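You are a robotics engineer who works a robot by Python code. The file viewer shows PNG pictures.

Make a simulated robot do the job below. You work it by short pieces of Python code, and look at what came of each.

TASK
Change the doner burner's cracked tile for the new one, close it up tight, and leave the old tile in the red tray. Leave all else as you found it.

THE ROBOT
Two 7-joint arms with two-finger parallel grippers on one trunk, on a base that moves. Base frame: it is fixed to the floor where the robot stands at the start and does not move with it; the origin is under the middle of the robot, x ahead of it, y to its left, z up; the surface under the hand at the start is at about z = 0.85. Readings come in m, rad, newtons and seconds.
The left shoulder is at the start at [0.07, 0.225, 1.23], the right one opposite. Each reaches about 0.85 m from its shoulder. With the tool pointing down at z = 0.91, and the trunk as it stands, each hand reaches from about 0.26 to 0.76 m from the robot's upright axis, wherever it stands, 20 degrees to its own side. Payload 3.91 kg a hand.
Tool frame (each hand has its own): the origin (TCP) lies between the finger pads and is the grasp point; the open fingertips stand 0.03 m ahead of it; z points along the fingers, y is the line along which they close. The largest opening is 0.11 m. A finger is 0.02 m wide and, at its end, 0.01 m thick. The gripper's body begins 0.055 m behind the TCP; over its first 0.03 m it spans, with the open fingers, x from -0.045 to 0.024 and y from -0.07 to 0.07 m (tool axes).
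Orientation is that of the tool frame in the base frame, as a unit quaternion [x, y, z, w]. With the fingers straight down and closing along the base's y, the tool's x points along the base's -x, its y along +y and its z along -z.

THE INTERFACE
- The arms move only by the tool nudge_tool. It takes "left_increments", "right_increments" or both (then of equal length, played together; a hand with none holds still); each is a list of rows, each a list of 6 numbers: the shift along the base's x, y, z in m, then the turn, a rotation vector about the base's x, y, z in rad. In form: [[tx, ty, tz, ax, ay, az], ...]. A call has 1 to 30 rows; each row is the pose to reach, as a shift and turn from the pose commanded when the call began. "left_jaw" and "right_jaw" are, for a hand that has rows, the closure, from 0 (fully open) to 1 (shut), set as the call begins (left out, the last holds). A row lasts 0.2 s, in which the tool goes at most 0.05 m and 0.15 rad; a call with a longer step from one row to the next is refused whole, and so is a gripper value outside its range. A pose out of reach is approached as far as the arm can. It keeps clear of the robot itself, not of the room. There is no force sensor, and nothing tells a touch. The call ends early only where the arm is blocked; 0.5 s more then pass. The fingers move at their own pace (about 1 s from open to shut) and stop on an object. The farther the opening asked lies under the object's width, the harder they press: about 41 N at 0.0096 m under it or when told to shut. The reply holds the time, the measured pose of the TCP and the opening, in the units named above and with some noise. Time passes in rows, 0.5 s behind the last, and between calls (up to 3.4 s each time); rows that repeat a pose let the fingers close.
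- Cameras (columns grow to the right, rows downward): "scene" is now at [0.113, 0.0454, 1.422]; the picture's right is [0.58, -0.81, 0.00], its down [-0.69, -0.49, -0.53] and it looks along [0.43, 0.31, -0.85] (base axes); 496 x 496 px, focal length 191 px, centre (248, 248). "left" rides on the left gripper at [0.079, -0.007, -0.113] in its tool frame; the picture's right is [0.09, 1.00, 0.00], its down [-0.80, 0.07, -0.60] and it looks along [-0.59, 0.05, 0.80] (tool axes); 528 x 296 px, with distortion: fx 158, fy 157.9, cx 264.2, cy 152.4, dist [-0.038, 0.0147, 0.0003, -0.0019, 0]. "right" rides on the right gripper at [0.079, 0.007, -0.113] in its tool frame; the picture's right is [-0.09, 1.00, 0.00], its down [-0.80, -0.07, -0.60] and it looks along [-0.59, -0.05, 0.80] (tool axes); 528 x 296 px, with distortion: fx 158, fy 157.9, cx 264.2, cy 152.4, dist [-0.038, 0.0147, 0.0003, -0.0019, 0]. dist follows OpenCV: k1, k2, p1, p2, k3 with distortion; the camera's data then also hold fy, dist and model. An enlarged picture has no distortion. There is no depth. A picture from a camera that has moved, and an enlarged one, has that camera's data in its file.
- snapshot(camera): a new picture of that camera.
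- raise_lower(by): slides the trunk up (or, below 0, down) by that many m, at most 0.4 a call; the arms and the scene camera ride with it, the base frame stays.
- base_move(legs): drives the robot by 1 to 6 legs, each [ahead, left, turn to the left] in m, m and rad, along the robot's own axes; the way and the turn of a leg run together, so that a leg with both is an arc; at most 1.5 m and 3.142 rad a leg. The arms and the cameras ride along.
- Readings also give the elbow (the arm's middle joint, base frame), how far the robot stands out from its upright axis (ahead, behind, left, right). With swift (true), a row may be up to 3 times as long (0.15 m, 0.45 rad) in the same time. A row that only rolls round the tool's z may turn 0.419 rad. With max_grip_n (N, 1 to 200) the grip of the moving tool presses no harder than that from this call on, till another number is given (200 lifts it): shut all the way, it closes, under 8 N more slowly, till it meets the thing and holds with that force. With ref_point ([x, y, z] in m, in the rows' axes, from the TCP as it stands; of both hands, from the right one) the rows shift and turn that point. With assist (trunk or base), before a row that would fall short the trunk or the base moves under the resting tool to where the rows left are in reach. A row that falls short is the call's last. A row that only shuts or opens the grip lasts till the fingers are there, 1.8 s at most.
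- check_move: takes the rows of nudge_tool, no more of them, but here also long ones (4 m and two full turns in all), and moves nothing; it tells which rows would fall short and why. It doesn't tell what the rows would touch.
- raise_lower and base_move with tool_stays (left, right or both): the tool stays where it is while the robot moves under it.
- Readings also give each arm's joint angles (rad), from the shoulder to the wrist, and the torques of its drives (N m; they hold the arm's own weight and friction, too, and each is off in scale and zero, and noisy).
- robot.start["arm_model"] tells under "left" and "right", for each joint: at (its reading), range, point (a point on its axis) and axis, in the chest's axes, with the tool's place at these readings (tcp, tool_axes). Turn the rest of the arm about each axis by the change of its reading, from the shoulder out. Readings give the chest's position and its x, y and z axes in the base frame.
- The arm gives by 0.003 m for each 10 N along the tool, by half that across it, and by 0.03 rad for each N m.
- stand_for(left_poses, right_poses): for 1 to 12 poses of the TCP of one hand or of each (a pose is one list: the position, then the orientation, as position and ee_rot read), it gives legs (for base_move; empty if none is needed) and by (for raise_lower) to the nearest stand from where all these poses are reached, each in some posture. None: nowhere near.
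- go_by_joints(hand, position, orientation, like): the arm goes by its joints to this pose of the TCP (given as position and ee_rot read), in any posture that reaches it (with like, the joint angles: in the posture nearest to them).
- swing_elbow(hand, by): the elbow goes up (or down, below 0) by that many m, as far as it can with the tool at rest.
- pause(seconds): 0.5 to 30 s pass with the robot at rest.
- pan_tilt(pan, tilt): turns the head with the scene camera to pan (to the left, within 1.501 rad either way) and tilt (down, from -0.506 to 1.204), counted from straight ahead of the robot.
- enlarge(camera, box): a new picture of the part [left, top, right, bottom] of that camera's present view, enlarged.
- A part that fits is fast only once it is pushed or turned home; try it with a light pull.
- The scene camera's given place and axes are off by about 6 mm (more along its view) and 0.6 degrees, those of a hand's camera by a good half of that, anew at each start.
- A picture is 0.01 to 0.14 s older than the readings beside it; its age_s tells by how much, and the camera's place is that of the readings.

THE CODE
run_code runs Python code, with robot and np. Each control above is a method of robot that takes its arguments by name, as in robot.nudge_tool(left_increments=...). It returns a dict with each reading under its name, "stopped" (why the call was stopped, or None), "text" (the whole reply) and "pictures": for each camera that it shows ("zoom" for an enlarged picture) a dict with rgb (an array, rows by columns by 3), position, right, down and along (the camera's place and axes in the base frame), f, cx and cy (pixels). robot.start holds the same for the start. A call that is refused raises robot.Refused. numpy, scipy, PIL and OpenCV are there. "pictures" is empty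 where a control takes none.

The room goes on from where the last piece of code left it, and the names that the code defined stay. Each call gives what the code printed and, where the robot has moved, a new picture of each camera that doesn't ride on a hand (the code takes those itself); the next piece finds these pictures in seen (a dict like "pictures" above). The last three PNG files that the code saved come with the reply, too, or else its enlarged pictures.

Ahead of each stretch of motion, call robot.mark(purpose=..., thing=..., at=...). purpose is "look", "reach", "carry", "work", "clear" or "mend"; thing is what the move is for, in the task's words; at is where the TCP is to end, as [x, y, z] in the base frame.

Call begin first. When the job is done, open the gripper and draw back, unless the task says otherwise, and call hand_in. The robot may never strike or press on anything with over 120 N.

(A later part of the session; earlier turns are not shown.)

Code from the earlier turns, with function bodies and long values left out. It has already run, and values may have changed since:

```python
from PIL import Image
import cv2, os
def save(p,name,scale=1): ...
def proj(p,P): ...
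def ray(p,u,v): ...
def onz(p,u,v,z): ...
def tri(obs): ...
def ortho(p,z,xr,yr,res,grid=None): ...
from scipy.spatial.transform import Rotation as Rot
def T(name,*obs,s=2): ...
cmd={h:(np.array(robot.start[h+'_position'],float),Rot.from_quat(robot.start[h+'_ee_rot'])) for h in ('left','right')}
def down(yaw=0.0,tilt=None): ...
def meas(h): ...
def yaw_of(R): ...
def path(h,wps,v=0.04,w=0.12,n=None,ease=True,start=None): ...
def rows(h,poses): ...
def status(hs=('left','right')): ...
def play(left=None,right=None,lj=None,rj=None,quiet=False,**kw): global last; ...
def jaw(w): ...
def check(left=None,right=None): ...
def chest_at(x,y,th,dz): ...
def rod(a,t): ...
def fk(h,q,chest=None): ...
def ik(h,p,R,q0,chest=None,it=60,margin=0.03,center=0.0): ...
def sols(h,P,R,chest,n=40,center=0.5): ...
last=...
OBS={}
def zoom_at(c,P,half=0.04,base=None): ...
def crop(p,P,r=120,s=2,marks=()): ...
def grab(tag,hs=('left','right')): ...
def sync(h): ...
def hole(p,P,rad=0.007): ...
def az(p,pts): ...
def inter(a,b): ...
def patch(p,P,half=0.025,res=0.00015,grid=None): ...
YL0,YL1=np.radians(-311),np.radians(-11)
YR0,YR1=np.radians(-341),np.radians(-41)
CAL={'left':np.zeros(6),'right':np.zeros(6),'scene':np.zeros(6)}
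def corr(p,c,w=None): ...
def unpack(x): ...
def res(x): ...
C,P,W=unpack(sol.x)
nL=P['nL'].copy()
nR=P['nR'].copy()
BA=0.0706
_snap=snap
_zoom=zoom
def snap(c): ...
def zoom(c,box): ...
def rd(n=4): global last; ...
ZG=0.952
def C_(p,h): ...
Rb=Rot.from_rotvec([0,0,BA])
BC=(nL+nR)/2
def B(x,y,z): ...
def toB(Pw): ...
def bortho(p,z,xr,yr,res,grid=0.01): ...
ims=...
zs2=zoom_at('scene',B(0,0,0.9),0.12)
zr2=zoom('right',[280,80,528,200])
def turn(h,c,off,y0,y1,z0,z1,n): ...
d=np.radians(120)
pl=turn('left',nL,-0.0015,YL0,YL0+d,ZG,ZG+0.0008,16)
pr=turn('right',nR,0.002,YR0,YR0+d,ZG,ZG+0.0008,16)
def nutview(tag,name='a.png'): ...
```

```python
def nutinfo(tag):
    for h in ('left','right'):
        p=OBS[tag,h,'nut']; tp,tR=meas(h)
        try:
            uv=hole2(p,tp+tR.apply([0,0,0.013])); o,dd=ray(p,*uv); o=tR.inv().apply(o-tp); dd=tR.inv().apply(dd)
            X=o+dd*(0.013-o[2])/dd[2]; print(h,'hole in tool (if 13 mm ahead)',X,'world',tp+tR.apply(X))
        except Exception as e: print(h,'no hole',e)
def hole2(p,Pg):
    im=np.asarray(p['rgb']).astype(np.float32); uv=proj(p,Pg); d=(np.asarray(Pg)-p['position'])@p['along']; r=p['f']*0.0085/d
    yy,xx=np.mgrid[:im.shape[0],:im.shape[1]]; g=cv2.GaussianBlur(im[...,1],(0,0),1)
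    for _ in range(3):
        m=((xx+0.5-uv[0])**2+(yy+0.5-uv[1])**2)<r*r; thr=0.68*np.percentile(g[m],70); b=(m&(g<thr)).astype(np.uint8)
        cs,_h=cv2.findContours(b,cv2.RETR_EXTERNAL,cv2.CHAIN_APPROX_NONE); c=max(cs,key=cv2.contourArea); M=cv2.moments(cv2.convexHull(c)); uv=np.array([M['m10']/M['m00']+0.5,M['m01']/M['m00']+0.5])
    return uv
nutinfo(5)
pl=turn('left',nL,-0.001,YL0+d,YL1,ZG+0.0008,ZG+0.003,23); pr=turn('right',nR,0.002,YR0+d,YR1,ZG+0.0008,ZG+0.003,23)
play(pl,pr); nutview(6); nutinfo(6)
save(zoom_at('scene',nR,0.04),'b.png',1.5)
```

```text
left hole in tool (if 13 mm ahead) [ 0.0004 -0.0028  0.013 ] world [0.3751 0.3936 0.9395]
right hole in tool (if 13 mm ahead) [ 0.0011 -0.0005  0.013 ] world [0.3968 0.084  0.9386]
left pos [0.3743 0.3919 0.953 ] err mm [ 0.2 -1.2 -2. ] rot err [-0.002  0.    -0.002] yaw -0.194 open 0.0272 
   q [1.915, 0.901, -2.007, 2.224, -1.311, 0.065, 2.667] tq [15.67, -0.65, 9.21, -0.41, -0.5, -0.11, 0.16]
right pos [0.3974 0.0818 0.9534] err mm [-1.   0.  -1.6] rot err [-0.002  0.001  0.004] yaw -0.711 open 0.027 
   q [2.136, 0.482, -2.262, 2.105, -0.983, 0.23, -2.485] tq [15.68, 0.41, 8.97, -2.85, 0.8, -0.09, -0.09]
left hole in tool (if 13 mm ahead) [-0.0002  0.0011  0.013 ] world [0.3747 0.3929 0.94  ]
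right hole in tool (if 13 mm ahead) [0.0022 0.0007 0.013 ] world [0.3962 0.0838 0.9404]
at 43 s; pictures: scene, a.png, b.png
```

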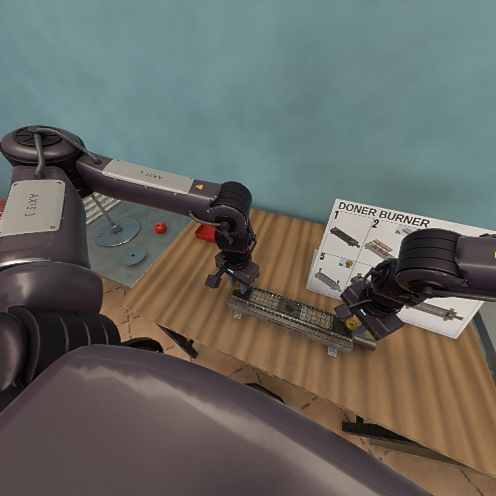

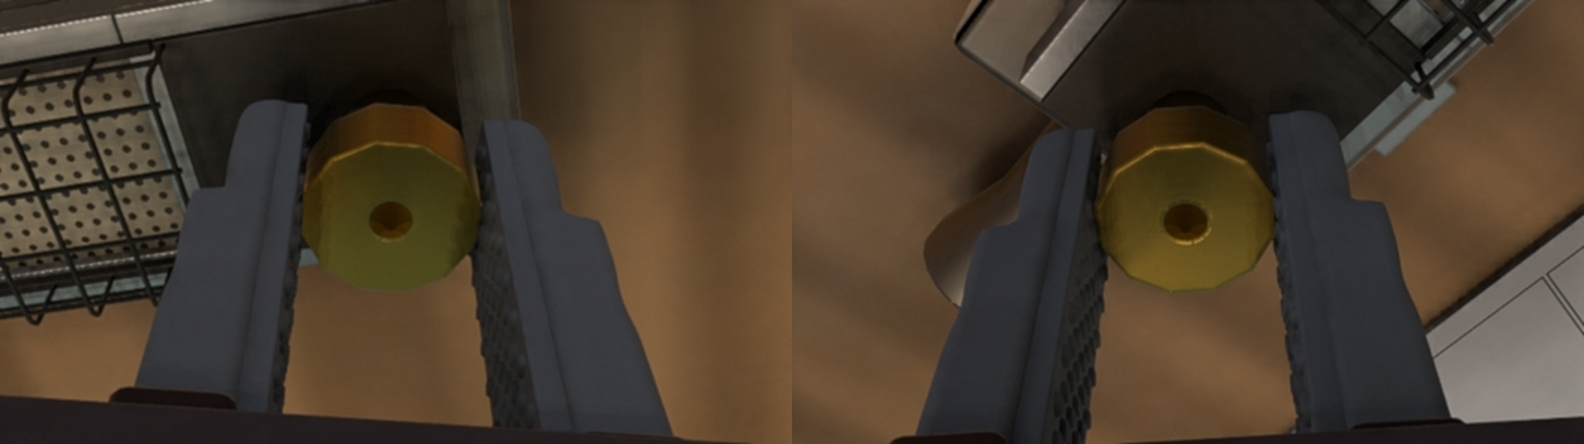

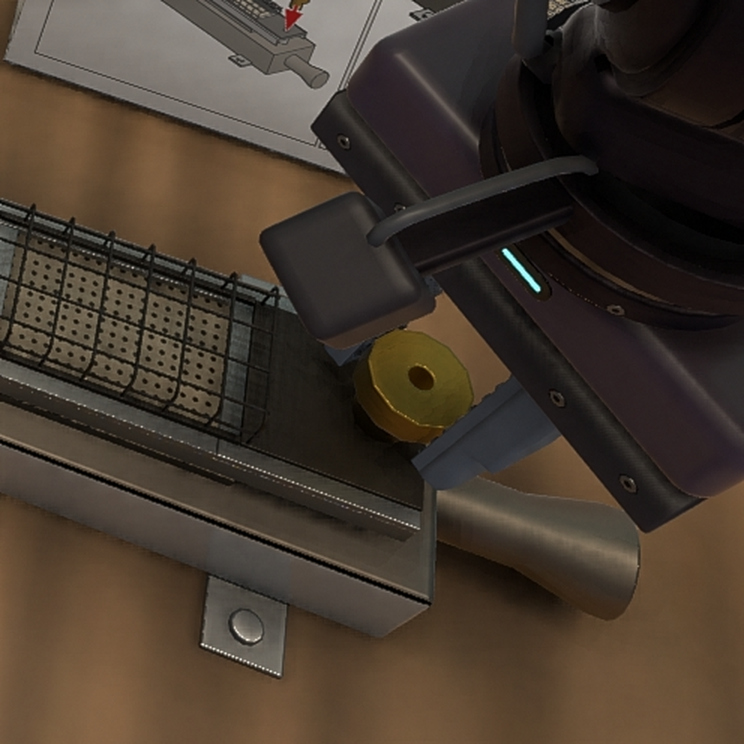

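```python
def roll(h,y0,y1,step=0.36):
    n=int(np.ceil(abs(y1-y0)/step))+1
    vel=np.minimum(1,np.minimum(np.arange(1,n+1),np.arange(n,0,-1))/2.0); t=np.cumsum(vel)/vel.sum()
    return [(cmd[h][0].copy(),down(y0+(y1-y0)*s)) for s in t]
NC={'left':nL,'right':nR}
def at(h,z,yaw): return (np.array([NC[h][0],NC[h][1],z]),down(yaw))
zg=ZG+0.001
play([cmd['left']],[cmd['right']],lj=jaw(0.037),rj=jaw(0.037),quiet=True); print(last['left_opening'],last['right_opening'],last['time'])
def with_start(h,pose,f):
    old=cmd[h]; cmd[h]=pose; ps=f(); cmd[h]=old; return [pose]+ps
pl=with_start('left',at('left',zg,YL1),lambda:roll('left',YL1,YL0)); pr=with_start('right',at('right',zg,YR1),lambda:roll('right',YR1,YR0))
try:
    play(pl,pr)
    nutview(7); nutinfo(7)
except robot.Refused as e: print(e)
```

```text
0.037 0.0371 44.0
left pos [0.3755 0.3919 0.9521] err mm [ 0.5 -1.  -0.9] rot err [ 0.002  0.005 -0.006] yaw 0.849 open 0.037 
   q [2.133, 0.798, -2.274, 2.232, -1.122, 0.136, -2.532] tq [14.35, -2.65, 6.98, -1.48, 0.03, 0.14, 0.14]
right pos [0.3964 0.0837 0.9526] err mm [-0.5  0.6 -0.4] rot err [-0.003  0.004  0.   ] yaw 0.332 open 0.0371 
   q [1.871, 0.607, -1.958, 2.07, -1.267, 0.115, 2.667] tq [12.63, 0.26, 8.12, -1.38, 0.21, -0.03, -0.13]
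left hole in tool (if 13 mm ahead) [-0.0021  0.0013  0.013 ] world [0.3758 0.3944 0.9391]
right hole in tool (if 13 mm ahead) [-0.0009 -0.0009  0.013 ] world [0.3975 0.0831 0.9396]
at 48 s; pictures: scene, a.png
```

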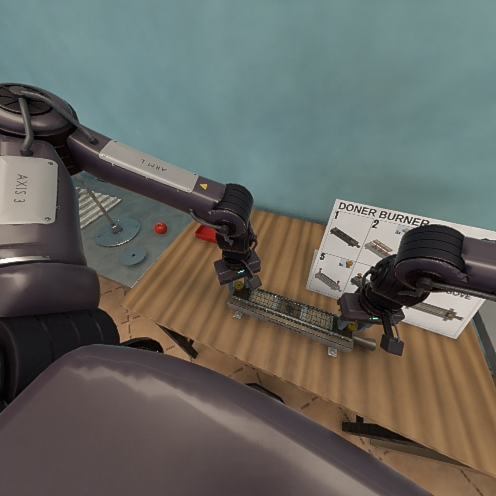

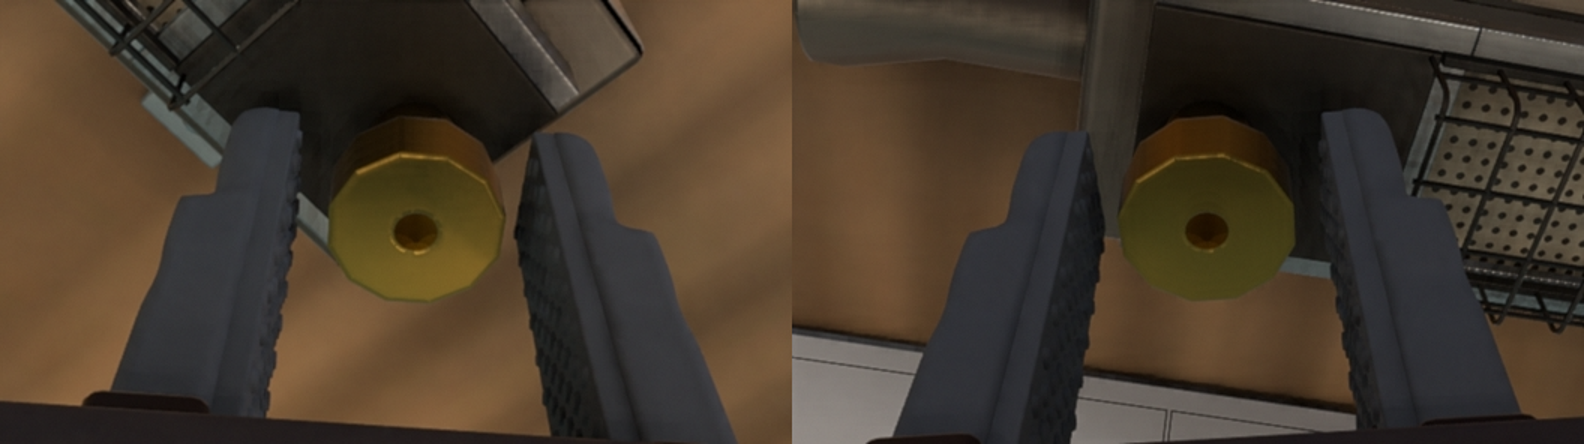

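```python
def rebias(h,d): cmd[h]=(cmd[h][0]+np.array(d),cmd[h][1])
rebias('left',[0,-0.001,0])
def stroke_out(hs,zg,pre=0.0035):
    Y={'left':(YL0,YL1),'right':(YR0,YR1)}
    a={h:[at(h,zg,Y[h][0])] for h in hs}
    play(a.get('left'),a.get('right'),lj=1 if 'left' in hs else None,rj=1 if 'right' in hs else None,quiet=True)
    z0={h:last[h+'_position'][2] for h in hs}; print('gripped',z0,[last[h+'_opening'] for h in hs])
    a={h:with_start(h,at(h,zg+pre,Y[h][0]),lambda:roll(h,*Y[h],step=0.3)) for h in hs}
    play(a.get('left'),a.get('right'))
    print('rise mm',{h:round((last[h+'_position'][2]-z0[h])*1000,1) for h in hs})
def rewind(hs,zg,fwd=False):
    Y={'left':(YL1,YL0),'right':(YR1,YR0)}
    if fwd: Y={h:Y[h][::-1] for h in Y}
    a={h:[cmd[h]] for h in hs}
    play(a.get('left'),a.get('right'),lj=jaw(0.037) if 'left' in hs else None,rj=jaw(0.037) if 'right' in hs else None,quiet=True)
    a={h:with_start(h,at(h,zg,Y[h][0]),lambda:roll(h,*Y[h])) for h in hs}
    play(a.get('left'),a.get('right'))
stroke_out(('left','right'),zg); nutview(8); nutinfo(8)
save(zoom_at('scene',nR,0.04),'b.png',1.5)
```

```text
gripped {'left': 0.9529, 'right': 0.953} [0.0272, 0.0272]
left pos [0.3751 0.3923 0.9532] err mm [ 0.1 -0.6 -3.3] rot err [-0.002  0.    -0.002] yaw -0.194 open 0.0272 
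   q [1.955, 0.892, -2.049, 2.229, -1.286, 0.079, 2.674] tq [15.53, -0.42, 8.76, -1.24, -0.94, -0.01, 0.14]
right pos [0.3972 0.0823 0.9544] err mm [ 0.3 -0.8 -2.1] rot err [-0.003 -0.001  0.002] yaw -0.713 open 0.0272 
   q [2.135, 0.485, -2.248, 2.11, -0.997, 0.23, -2.48] tq [15.24, -0.28, 8.53, -3.41, 0.45, 0.01, -0.09]
rise mm {'left': 0.3, 'right': 1.4}
left hole in tool (if 13 mm ahead) [-0.0017  0.0006  0.013 ] world [0.3769 0.3925 0.9402]
right hole in tool (if 13 mm ahead) [0.0024 0.     0.013 ] world [0.3954 0.0839 0.9414]
at 53 s; pictures: scene, a.png, b.png
```

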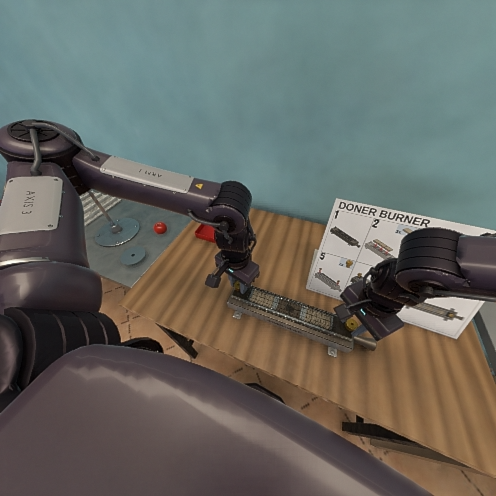

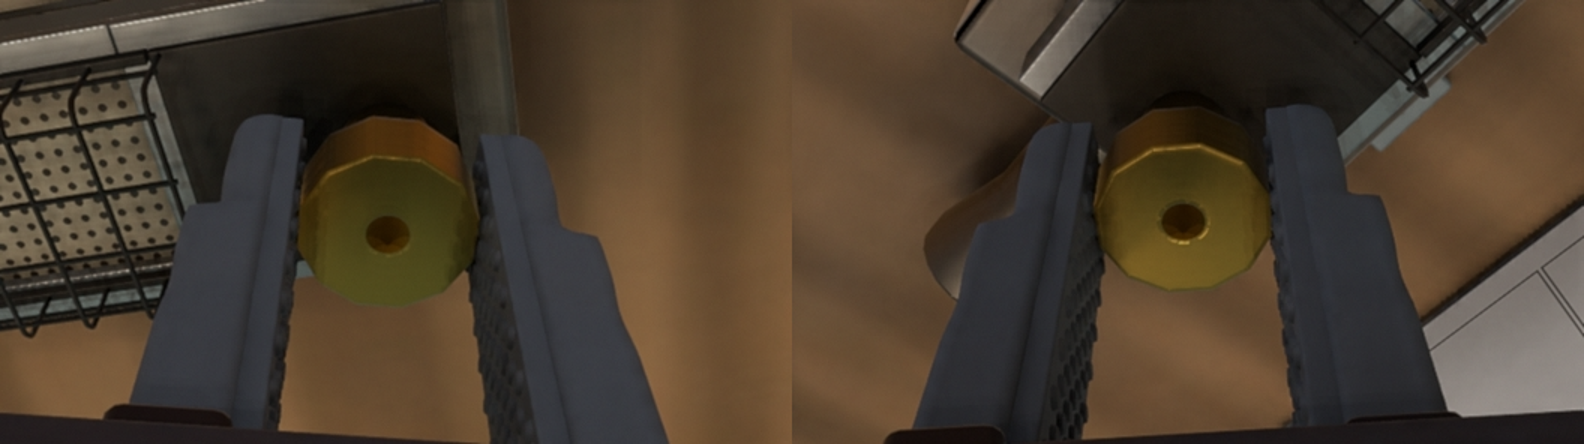

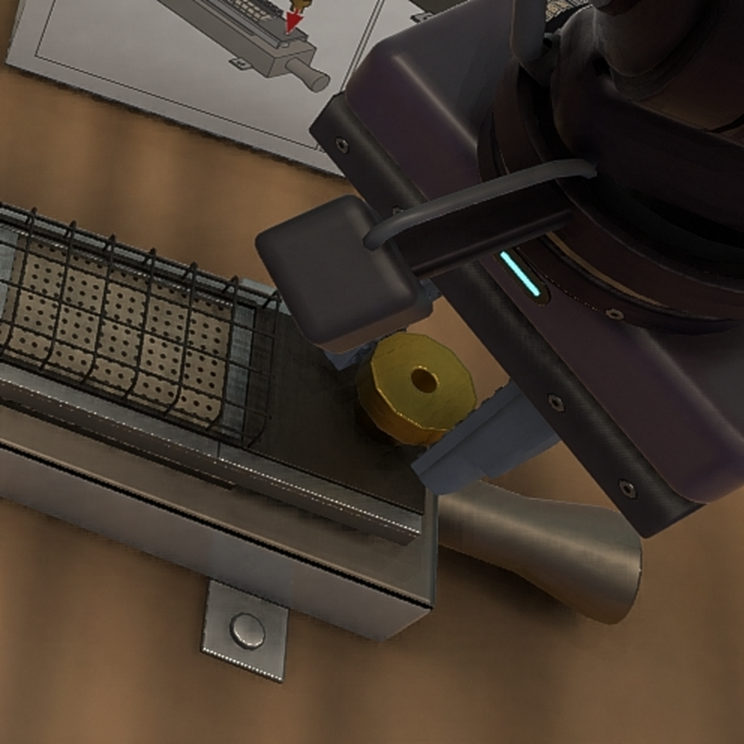

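```python
zg+=0.0008
rewind(('left','right'),zg)
b=snap('right'); zside=zoom_at('right',nL-[0,0,0.015],0.02,b)
old=corr(OBS[3,'right','nL'],CAL['right'])
def sideview(p,c,half=0.035,res=0.00015,normal=None):
    n=(p['position']-c) if normal is None else np.array(normal,float); n[2]=0; n/=np.linalg.norm(n); e=np.cross([0,0,1],n)
    s=np.arange(-half,half,res); Zz,Ss=np.meshgrid(-s,s,indexing='ij'); Pw=c+Ss[...,None]*e+Zz[...,None]*np.array([0,0,1.])
    uv=(proj(p,Pw)-0.5).astype(np.float32); im=cv2.remap(np.asarray(p['rgb']).astype(np.uint8),uv[...,0],uv[...,1],cv2.INTER_CUBIC).copy()
    for z in np.arange(np.ceil((c[2]-half)/0.01)*0.01,c[2]+half,0.01):
        i=int((c[2]+half-z)/res)
        if i<im.shape[0]: im[i,::8]=(0,255,0); cv2.putText(im,f'{z*1000:.0f}',(2,i-2),0,0.35,(0,255,255),1)
    return im
c=nL-[0,0,0.02]
Image.fromarray(np.hstack([sideview(old,c),sideview(zside,c)])).save('b.png')
stroke_out(('left','right'),zg); nutview(9); nutinfo(9)
```

```text
left pos [0.3761 0.3935 0.9545] err mm [1.1 0.6 0.7] rot err [ 0.002  0.001 -0.004] yaw 0.851 open 0.037 
   q [2.121, 0.817, -2.248, 2.234, -1.148, 0.133, -2.538] tq [13.81, -3.11, 7.15, -1.3, -0.02, 0.1, 0.12]
right pos [0.3964 0.0828 0.9532] err mm [-0.5 -0.3 -0.6] rot err [-0.     0.002 -0.004] yaw 0.327 open 0.0374 
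   q [1.866, 0.611, -1.946, 2.072, -1.279, 0.113, 2.672] tq [12.36, -0.87, 7.53, -1.89, 0.26, -0.03, -0.1]
gripped {'left': 0.9541, 'right': 0.9535} [0.0272, 0.0268]
left pos [0.3762 0.3922 0.9559] err mm [ 1.2 -0.7 -1.4] rot err [-0.    -0.002  0.004] yaw -0.188 open 0.0272 
   q [1.937, 0.897, -2.025, 2.225, -1.302, 0.075, 2.674] tq [16.59, -0.46, 9.74, -0.89, -0.63, 0.0, 0.11]
right pos [0.3963 0.0829 0.9549] err mm [-0.6 -0.2 -2.4] rot err [-0.001 -0.004 -0.002] yaw -0.718 open 0.0268 
   q [2.14, 0.485, -2.25, 2.115, -0.993, 0.229, -2.475] tq [15.26, -0.66, 8.78, -3.41, 0.82, -0.16, -0.13]
rise mm {'left': 1.8, 'right': 1.4}
left hole in tool (if 13 mm ahead) [0.0014 0.0012 0.013 ] world [0.375  0.3936 0.9429]
right hole in tool (if 13 mm ahead) [0.0008 0.0003 0.013 ] world [0.396  0.0837 0.9419]
at 63 s; pictures: scene, b.png, a.png
```

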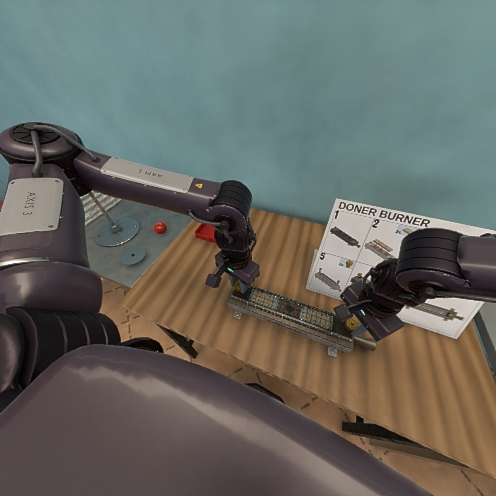

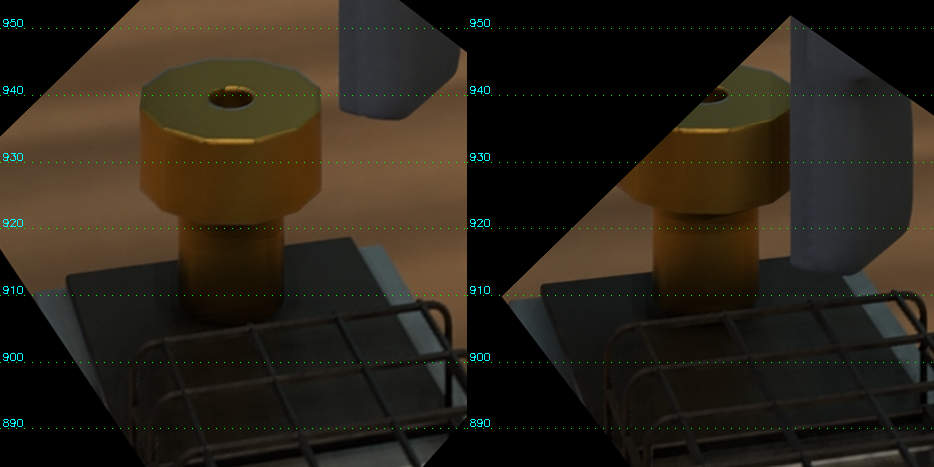

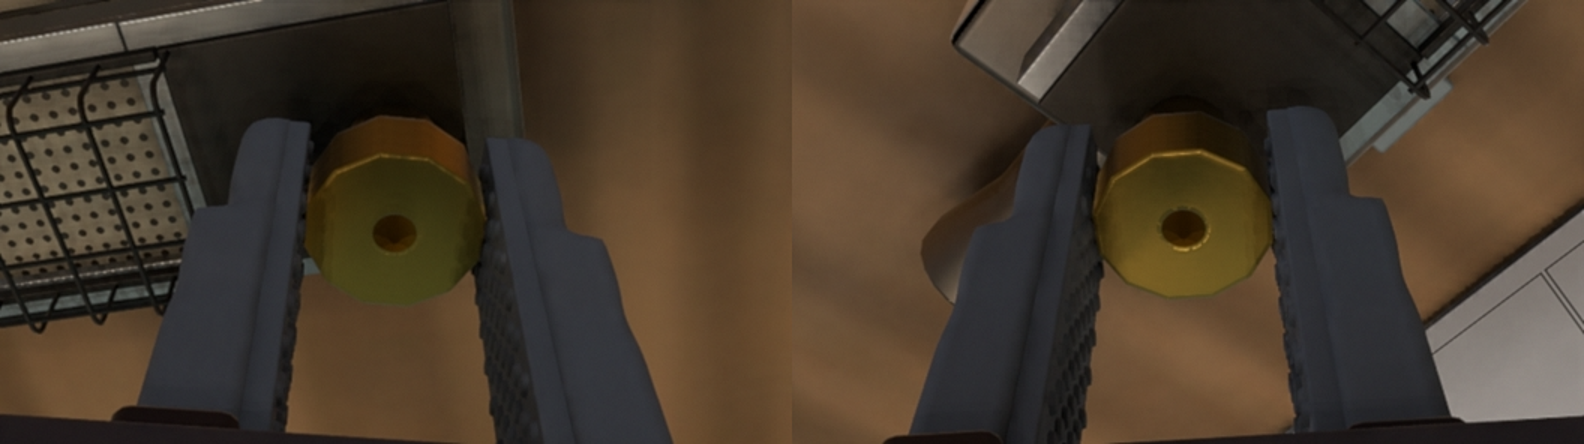

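```python
zg+=0.0008
rewind(('left','right'),zg)
stroke_out(('left','right'),zg,pre=0.0045); nutview(10); nutinfo(10)
```

```text
left pos [0.3753 0.3941 0.9542] err mm [ 0.3  1.2 -0.4] rot err [ 0.    -0.    -0.006] yaw 0.849 open 0.0372 
   q [2.096, 0.834, -2.218, 2.232, -1.171, 0.124, -2.548] tq [14.08, -1.94, 7.42, -0.7, -0.04, 0.12, 0.15]
right pos [0.3947 0.0843 0.9546] err mm [-2.2  1.2  0. ] rot err [-0.002  0.002  0.   ] yaw 0.332 open 0.0368 
   q [1.88, 0.606, -1.957, 2.075, -1.271, 0.12, 2.676] tq [12.85, 0.1, 7.77, -0.94, 0.18, -0.01, -0.14]
gripped {'left': 0.9555, 'right': 0.9535} [0.027, 0.0268]
left pos [0.3765 0.3925 0.9559] err mm [ 1.5 -0.4 -3.2] rot err [-0.002  0.002  0.006] yaw -0.186 open 0.027 
   q [1.972, 0.888, -2.056, 2.229, -1.283, 0.091, 2.683] tq [17.63, -1.01, 10.23, -1.12, -0.71, -0.07, 0.13]
right pos [0.3967 0.0822 0.9551] err mm [-0.2 -0.9 -4. ] rot err [-0.001  0.003  0.005] yaw -0.711 open 0.0268 
   q [2.145, 0.485, -2.25, 2.115, -0.995, 0.239, -2.478] tq [17.32, 0.53, 10.1, -3.59, 0.44, -0.35, -0.16]
rise mm {'left': 0.4, 'right': 1.6}
left hole in tool (if 13 mm ahead) [0.001  0.0009 0.013 ] world [0.3757 0.3935 0.9429]
right hole in tool (if 13 mm ahead) [ 0.0004 -0.0005  0.013 ] world [0.3961 0.0821 0.9421]
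at 73 s; pictures: scene, a.png
```

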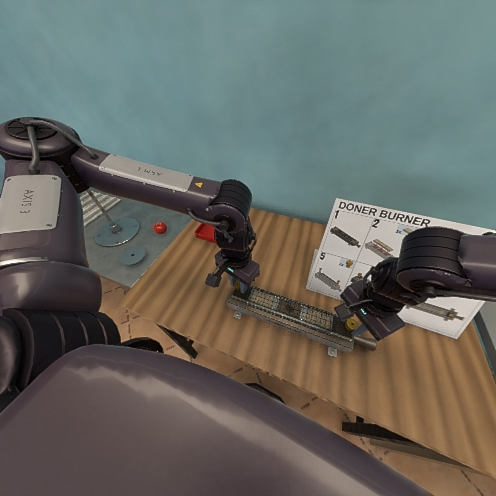

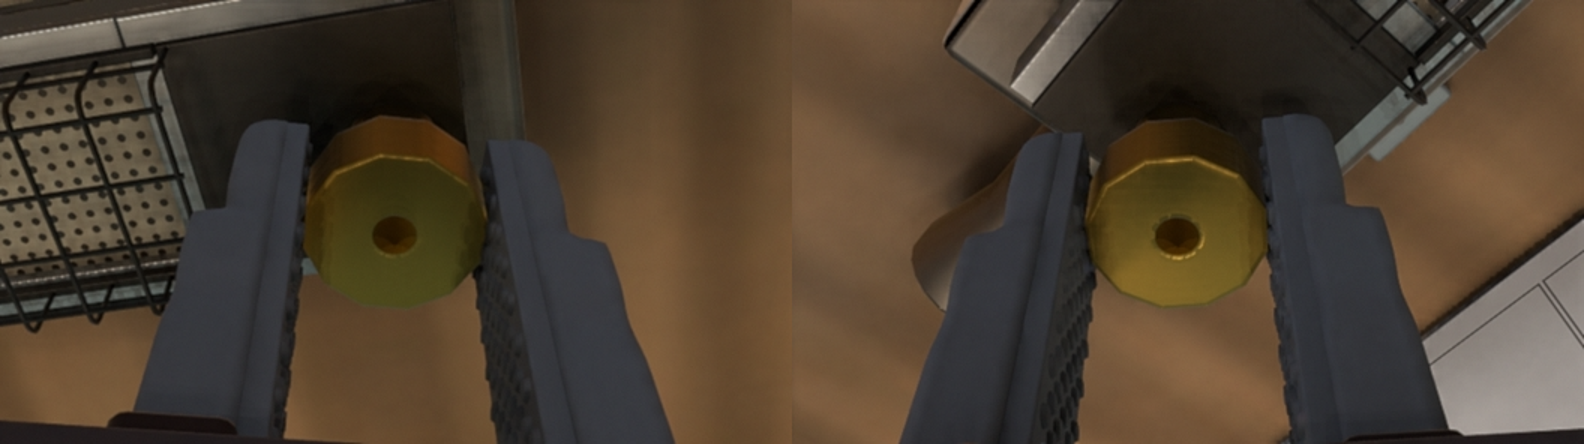

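```python
NST=4
def out_until(maxn):
    global zg,NST
    for _ in range(maxn):
        zg+=0.0008
        rewind(('left','right'),zg)
        stroke_out(('left','right'),zg,pre=0.0045); NST+=1
        e={h:last[h+'_position'][2]-cmd[h][0][2] for h in ('left','right')}
        print('stroke',NST,e)
        if max(e.values())>-0.0016: break
out_until(2)
nutview(11); nutinfo(11); save(zoom_at('scene',nR,0.04),'b.png',1.5)
```

```text
left pos [0.3749 0.3933 0.9555] err mm [-0.1  0.4  0.1] rot err [ 0.003 -0.001 -0.001] yaw 0.854 open 0.0371 
   q [2.14, 0.813, -2.26, 2.239, -1.14, 0.141, -2.529] tq [13.94, -2.3, 7.01, -0.8, 0.04, -0.02, 0.1]
right pos [0.3957 0.0815 0.9555] err mm [-1.2 -1.6  0.1] rot err [-0.002  0.002 -0.004] yaw 0.327 open 0.0369 
   q [1.878, 0.613, -1.946, 2.077, -1.283, 0.122, 2.676] tq [13.31, 0.05, 8.08, -1.29, 0.21, 0.01, -0.12]
gripped {'left': 0.9558, 'right': 0.9547} [0.0269, 0.0268]
left pos [0.3769 0.3926 0.96  ] err mm [ 1.9 -0.3  0.1] rot err [-0.004  0.004 -0.002] yaw -0.194 open 0.0269 
   q [1.955, 0.892, -2.037, 2.22, -1.297, 0.093, 2.663] tq [13.41, -1.51, 7.35, -0.9, -0.28, -0.14, 0.08]
right pos [0.3964 0.0828 0.959 ] err mm [-0.5 -0.3 -0.9] rot err [0.001 0.004 0.001] yaw -0.715 open 0.0268 
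   q [2.145, 0.487, -2.251, 2.112, -0.991, 0.241, -2.477] tq [13.0, 0.47, 6.85, -2.17, 0.3, 0.14, -0.14]
rise mm {'left': 4.2, 'right': 4.3}
stroke 5 {'left': np.float64(9.999999999998899e-05), 'right': np.float64(-0.0009000000000000119)}
left hole in tool (if 13 mm ahead) [0.0037 0.0016 0.013 ] world [0.3735 0.3948 0.947 ]
right hole in tool (if 13 mm ahead) [0.0009 0.0006 0.013 ] world [0.3961 0.0838 0.946 ]
at 83 s; pictures: scene, a.png, b.png
```

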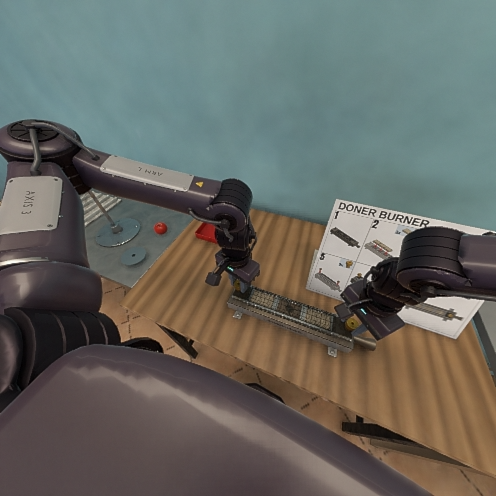

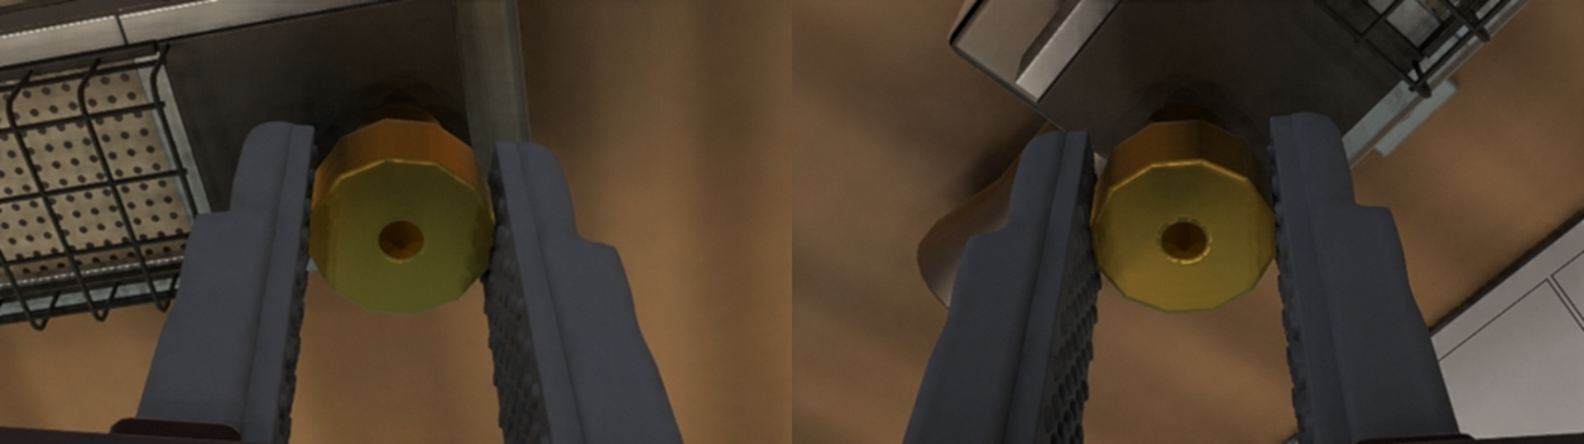

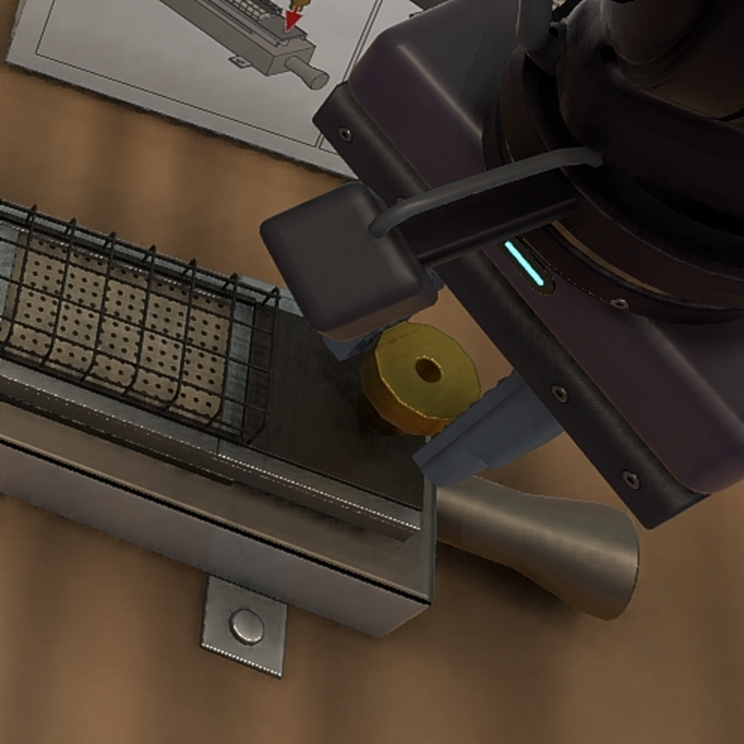

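```python
PN={'left':np.array([0.37,0.50]),'right':np.array([0.44,-0.075])}
robot.mark(purpose='carry',thing="burner's thumb nuts",at=[0.44,-0.075,0.893])
def both(wl,wr,**k):
    n=max(len(path('left',wl,**k)),len(path('right',wr,**k))); return path('left',wl,n=n,**k),path('right',wr,n=n,**k)
pl,pr=both([([nL[0],nL[1],0.985],None)],[([nR[0],nR[1],0.985],None)],v=0.009)
play(pl,pr); nutview(12); nutinfo(12)
if max(abs(last[h+'_position'][2]-0.985) for h in ('left','right'))<0.003:
    pl,pr=both([([0.373,0.43,0.992],None),([*PN['left'],0.95],None),([*PN['left'],0.905],None)],[([0.41,0.02,0.992],None),([*PN['right'],0.95],None),([*PN['right'],0.905],None)],v=0.03)
    check(pl,pr)
    play(pl,pr)
    grab('tbl')
    for h in ('left','right'): OBS['tbl',h,'nut']=zoom_at(h,[*PN[h],0.88],0.035)
    Image.fromarray(np.hstack([OBS['tbl',h,'nut']['rgb'] for h in ('left','right')])).resize((1584,444)).save('b.png')
    save(zoom_at('scene',B(0,0,0.9),0.2),'c.png',2)
```

```text
left pos [0.3739 0.3931 0.9852] err mm [-1.1  0.2  0.2] rot err [-0.002  0.004 -0.006] yaw -0.198 open 0.0001 
   q [2.061, 0.89, -2.058, 2.244, -1.307, 0.176, 2.681] tq [13.62, -2.49, 7.56, -1.5, -0.01, 0.13, 0.03]
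right pos [0.3962 0.0841 0.9846] err mm [-0.7  1.  -0.4] rot err [0.001 0.004 0.001] yaw -0.715 open 0.0 
   q [2.201, 0.506, -2.22, 2.126, -1.028, 0.304, -2.477] tq [12.03, 0.16, 6.91, -3.06, 0.24, -0.01, -0.1]
left no hole max() iterable argument is empty
right no hole max() iterable argument is empty
every row is in reach
left pos [0.3694 0.5008 0.9031] err mm [-0.6  0.8 -1.9] rot err [-0.    -0.002  0.004] yaw -0.188 open 0.0001 
   q [1.993, 1.211, -2.29, 2.154, -1.22, -0.054, 2.264] tq [11.94, -3.23, 7.48, 0.07, 0.01, 0.01, 0.08]
right pos [ 0.439  -0.0759  0.9054] err mm [-1.  -0.9  0.4] rot err [-0.     0.004  0.001] yaw -0.715 open 0.0 
   q [2.115, 0.833, -2.512, 1.941, -0.967, 0.157, -3.014] tq [13.05, -2.93, 7.19, -1.63, 0.19, -0.15, -0.07]
at 87 s; pictures: scene, a.png, b.png, c.png
```

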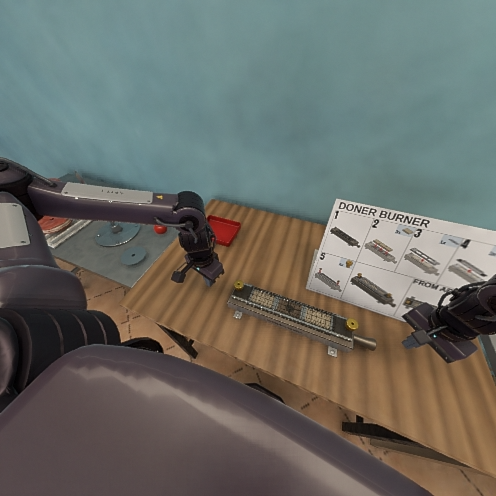

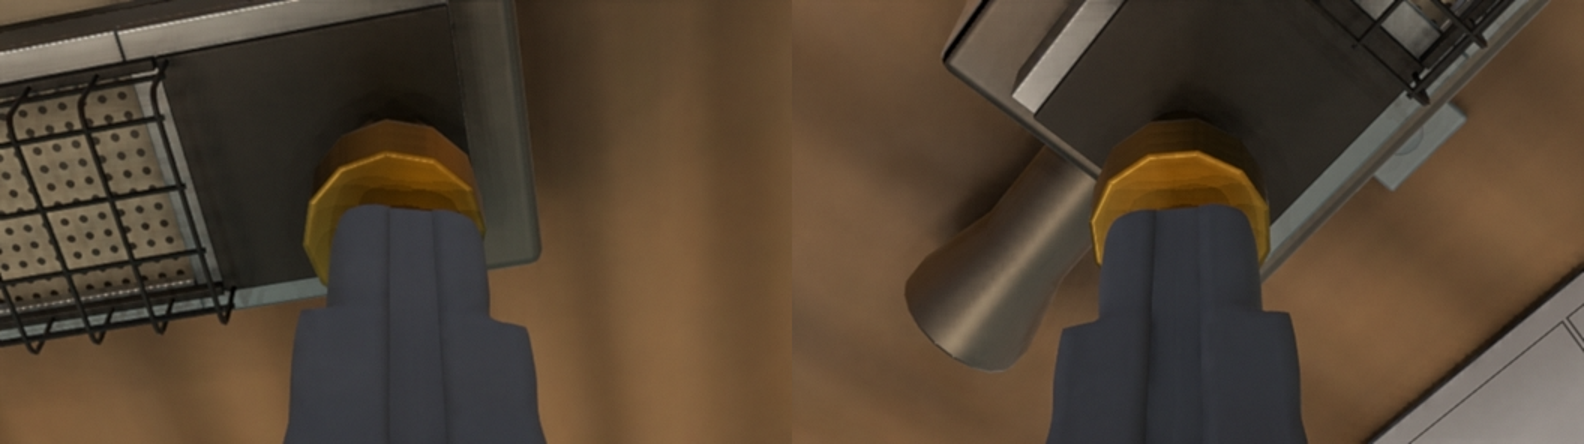

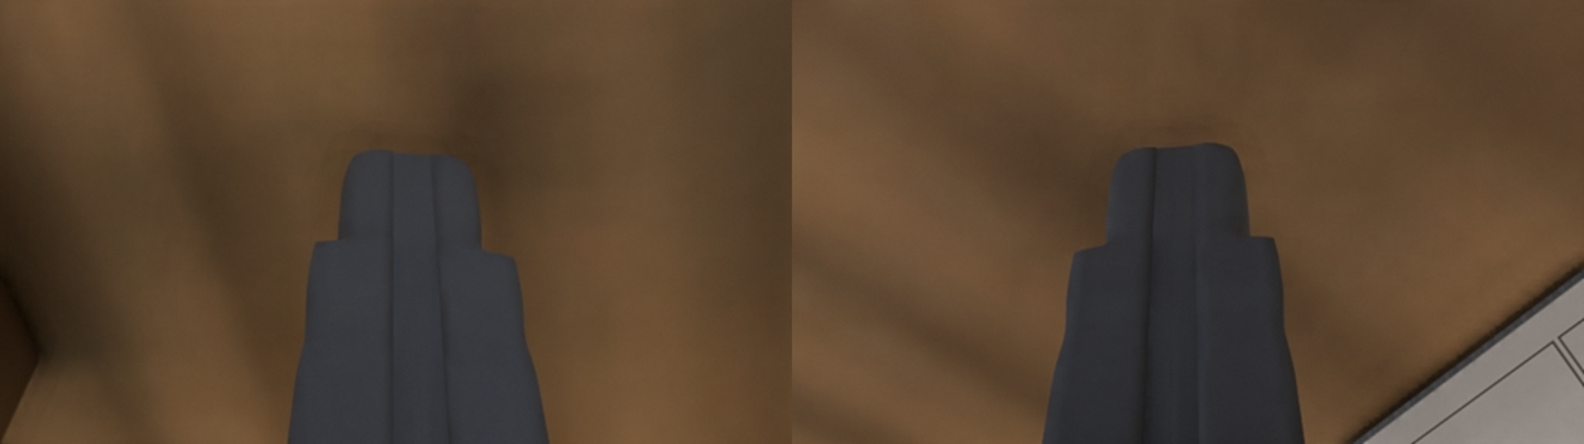

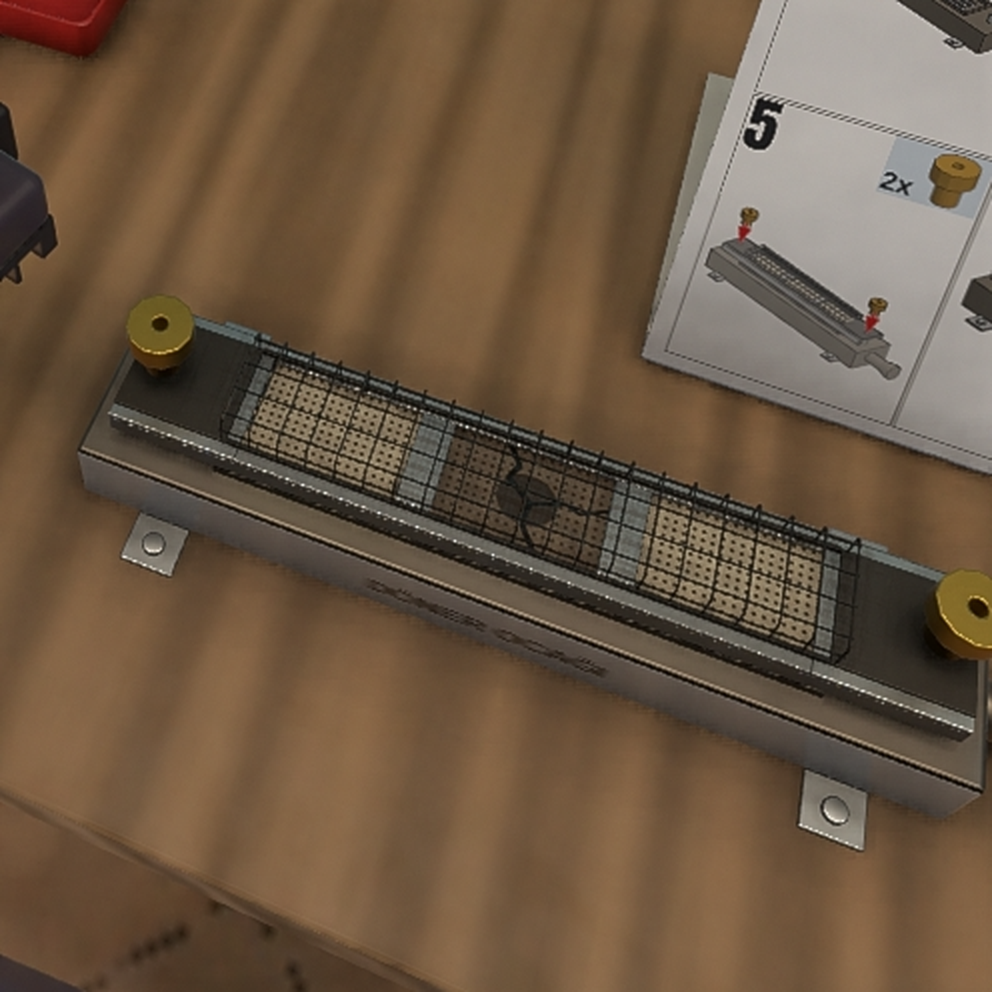

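```python
b=snap('left'); save(b,'c.png',2)
zsl=zoom_at('left',nL-[0,0,0.015],0.03,b)
c=nL-[0,0,0.02]
sL=zoom_at('scene',nL-[0,0,0.015],0.03); sR=zoom_at('scene',nR-[0,0,0.015],0.03)
Image.fromarray(np.hstack([sideview(zsl,c),sideview(sL,c),sideview(sR,nR-[0,0,0.02])])).save('a.png')
Image.fromarray(np.hstack([sL['rgb'],sR['rgb']])).resize((1488,744)).save('b.png')
```

```text
at 87 s; pictures: c.png, a.png, b.png
```

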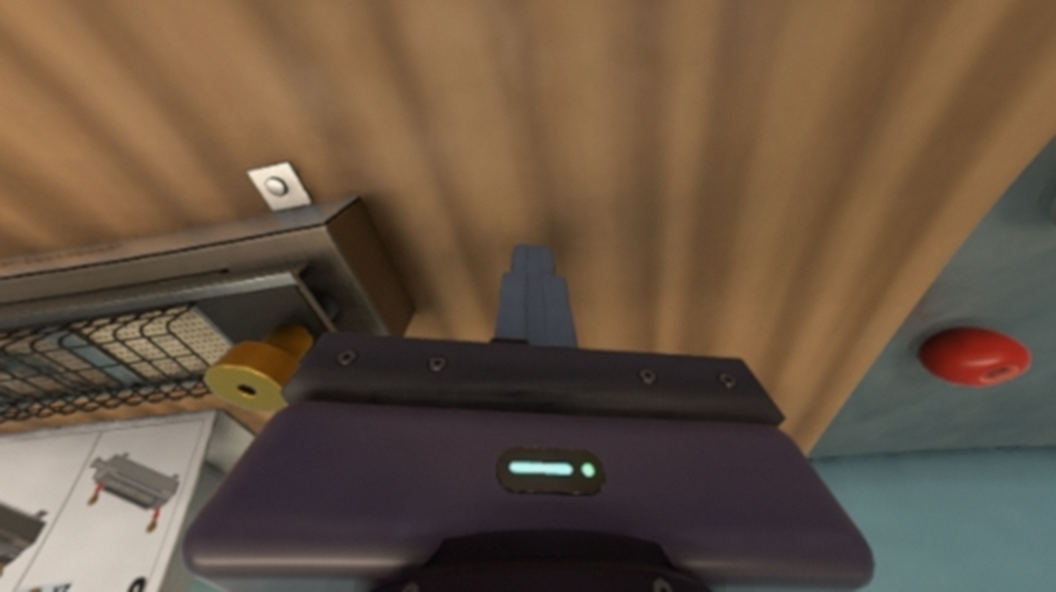

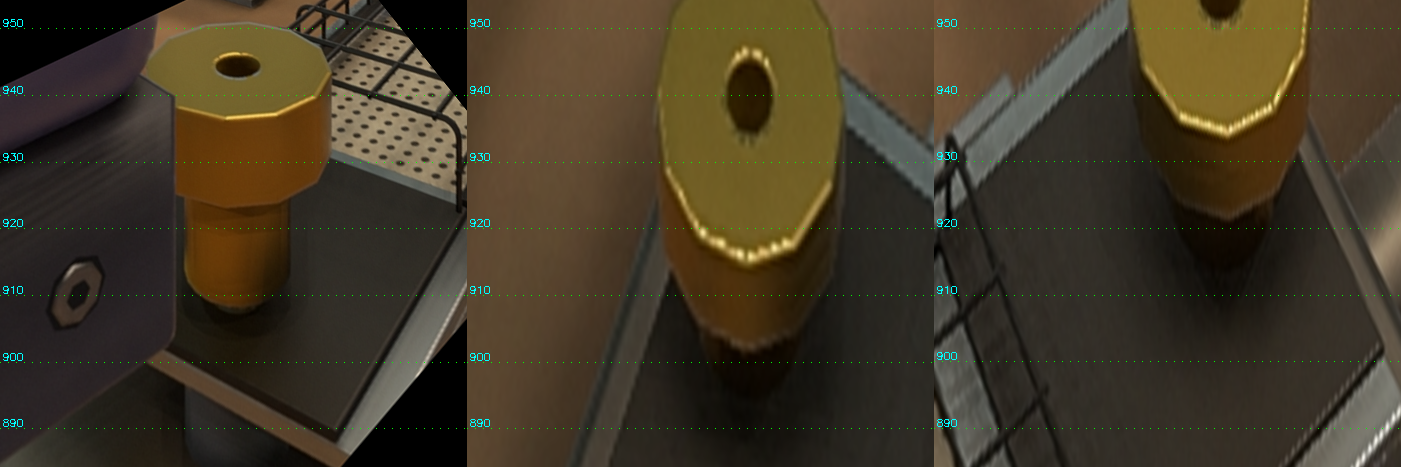

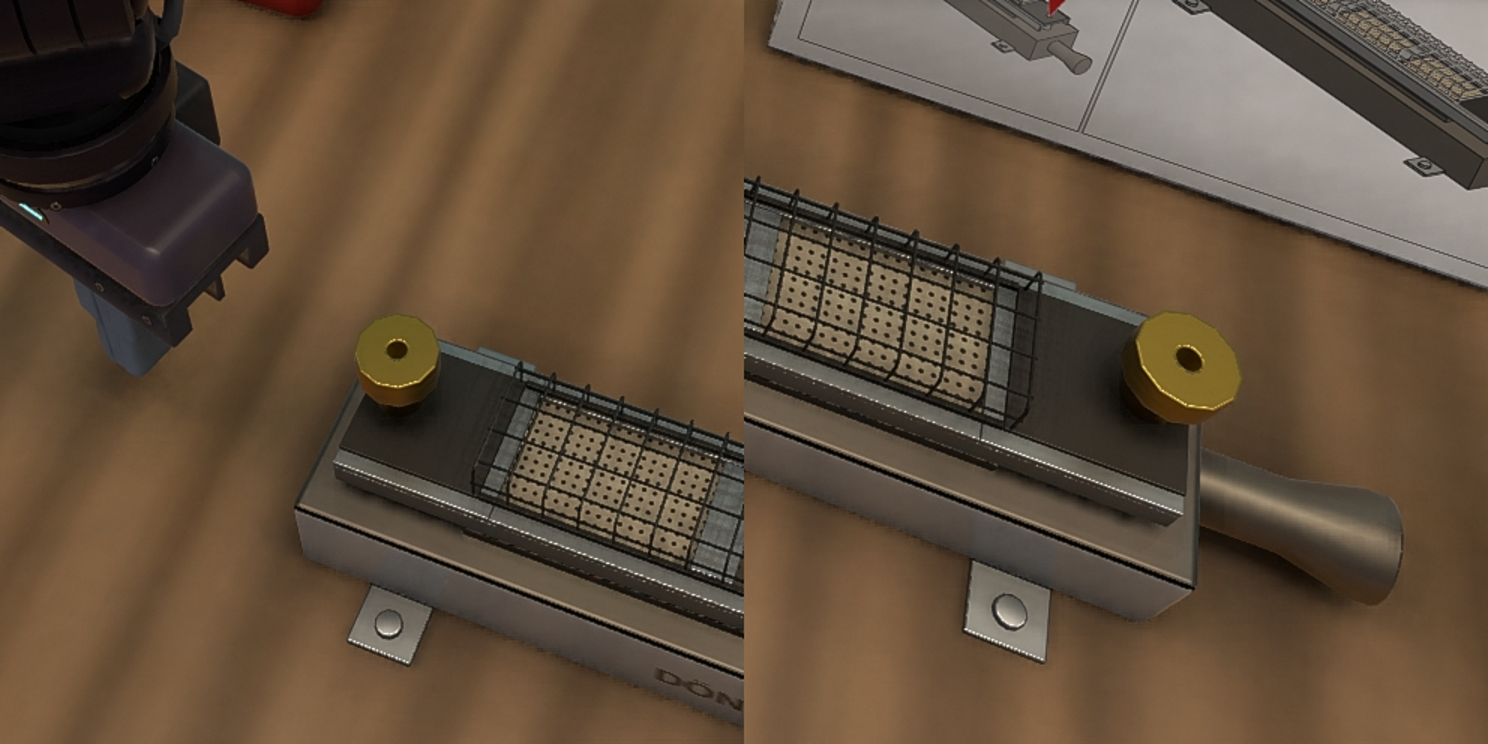

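```python
def toolview(p,tp,tR,z=0.013,half=0.03,res=0.00015):
    s=np.arange(-half,half,res); X,Y=np.meshgrid(-s,s,indexing='ij'); Pw=(tR.apply(np.stack([X,Y,np.full_like(X,z)],-1).reshape(-1,3))+tp).reshape(X.shape+(3,))
    uv=(proj(p,Pw)-0.5).astype(np.float32); im=cv2.remap(np.asarray(p['rgb']).astype(np.uint8),uv[...,0],uv[...,1],cv2.INTER_CUBIC).copy()
    for g in range(0,im.shape[0],int(round(0.01/res))): im[g,::8]=(0,255,0); im[::8,g]=(0,255,0)
    return im
def camview(p,f=900,box=(-0.32,0.32,-0.42,0.12)):
    xs=np.arange(box[0],box[1],1/f); ys=np.arange(box[2],box[3],1/f); X,Y=np.meshgrid(xs,ys)
    im=cv2.remap(np.asarray(p['rgb']).astype(np.uint8),(X*p['f']+p['cx']-0.5).astype(np.float32),(Y*p['f']+p['cy']-0.5).astype(np.float32),cv2.INTER_CUBIC).copy()
    for g in range(0,im.shape[0],50): im[g,::8]=(0,255,0)
    for g in range(0,im.shape[1],50): im[::8,g]=(0,255,0)
    return im
box=(-0.22,0.22,-0.32,0.04)
Image.fromarray(np.vstack([np.hstack([camview(OBS[t,h,'nut'],900,box) for t in (8,10,11,12)]) for h in ('left','right')])).save('a.png')
Image.fromarray(np.vstack([np.hstack([bortho(OBS[t,h,'nut'],0.908,(-0.04,0.04),yr,0.00022)[:363,:363] for t in (8,10,11,12)]) for h,yr in (('left',(0.105,0.185)),('right',(-0.185,-0.105)))])).save('b.png')
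```

```text
at 87 s; pictures: a.png, b.png
```

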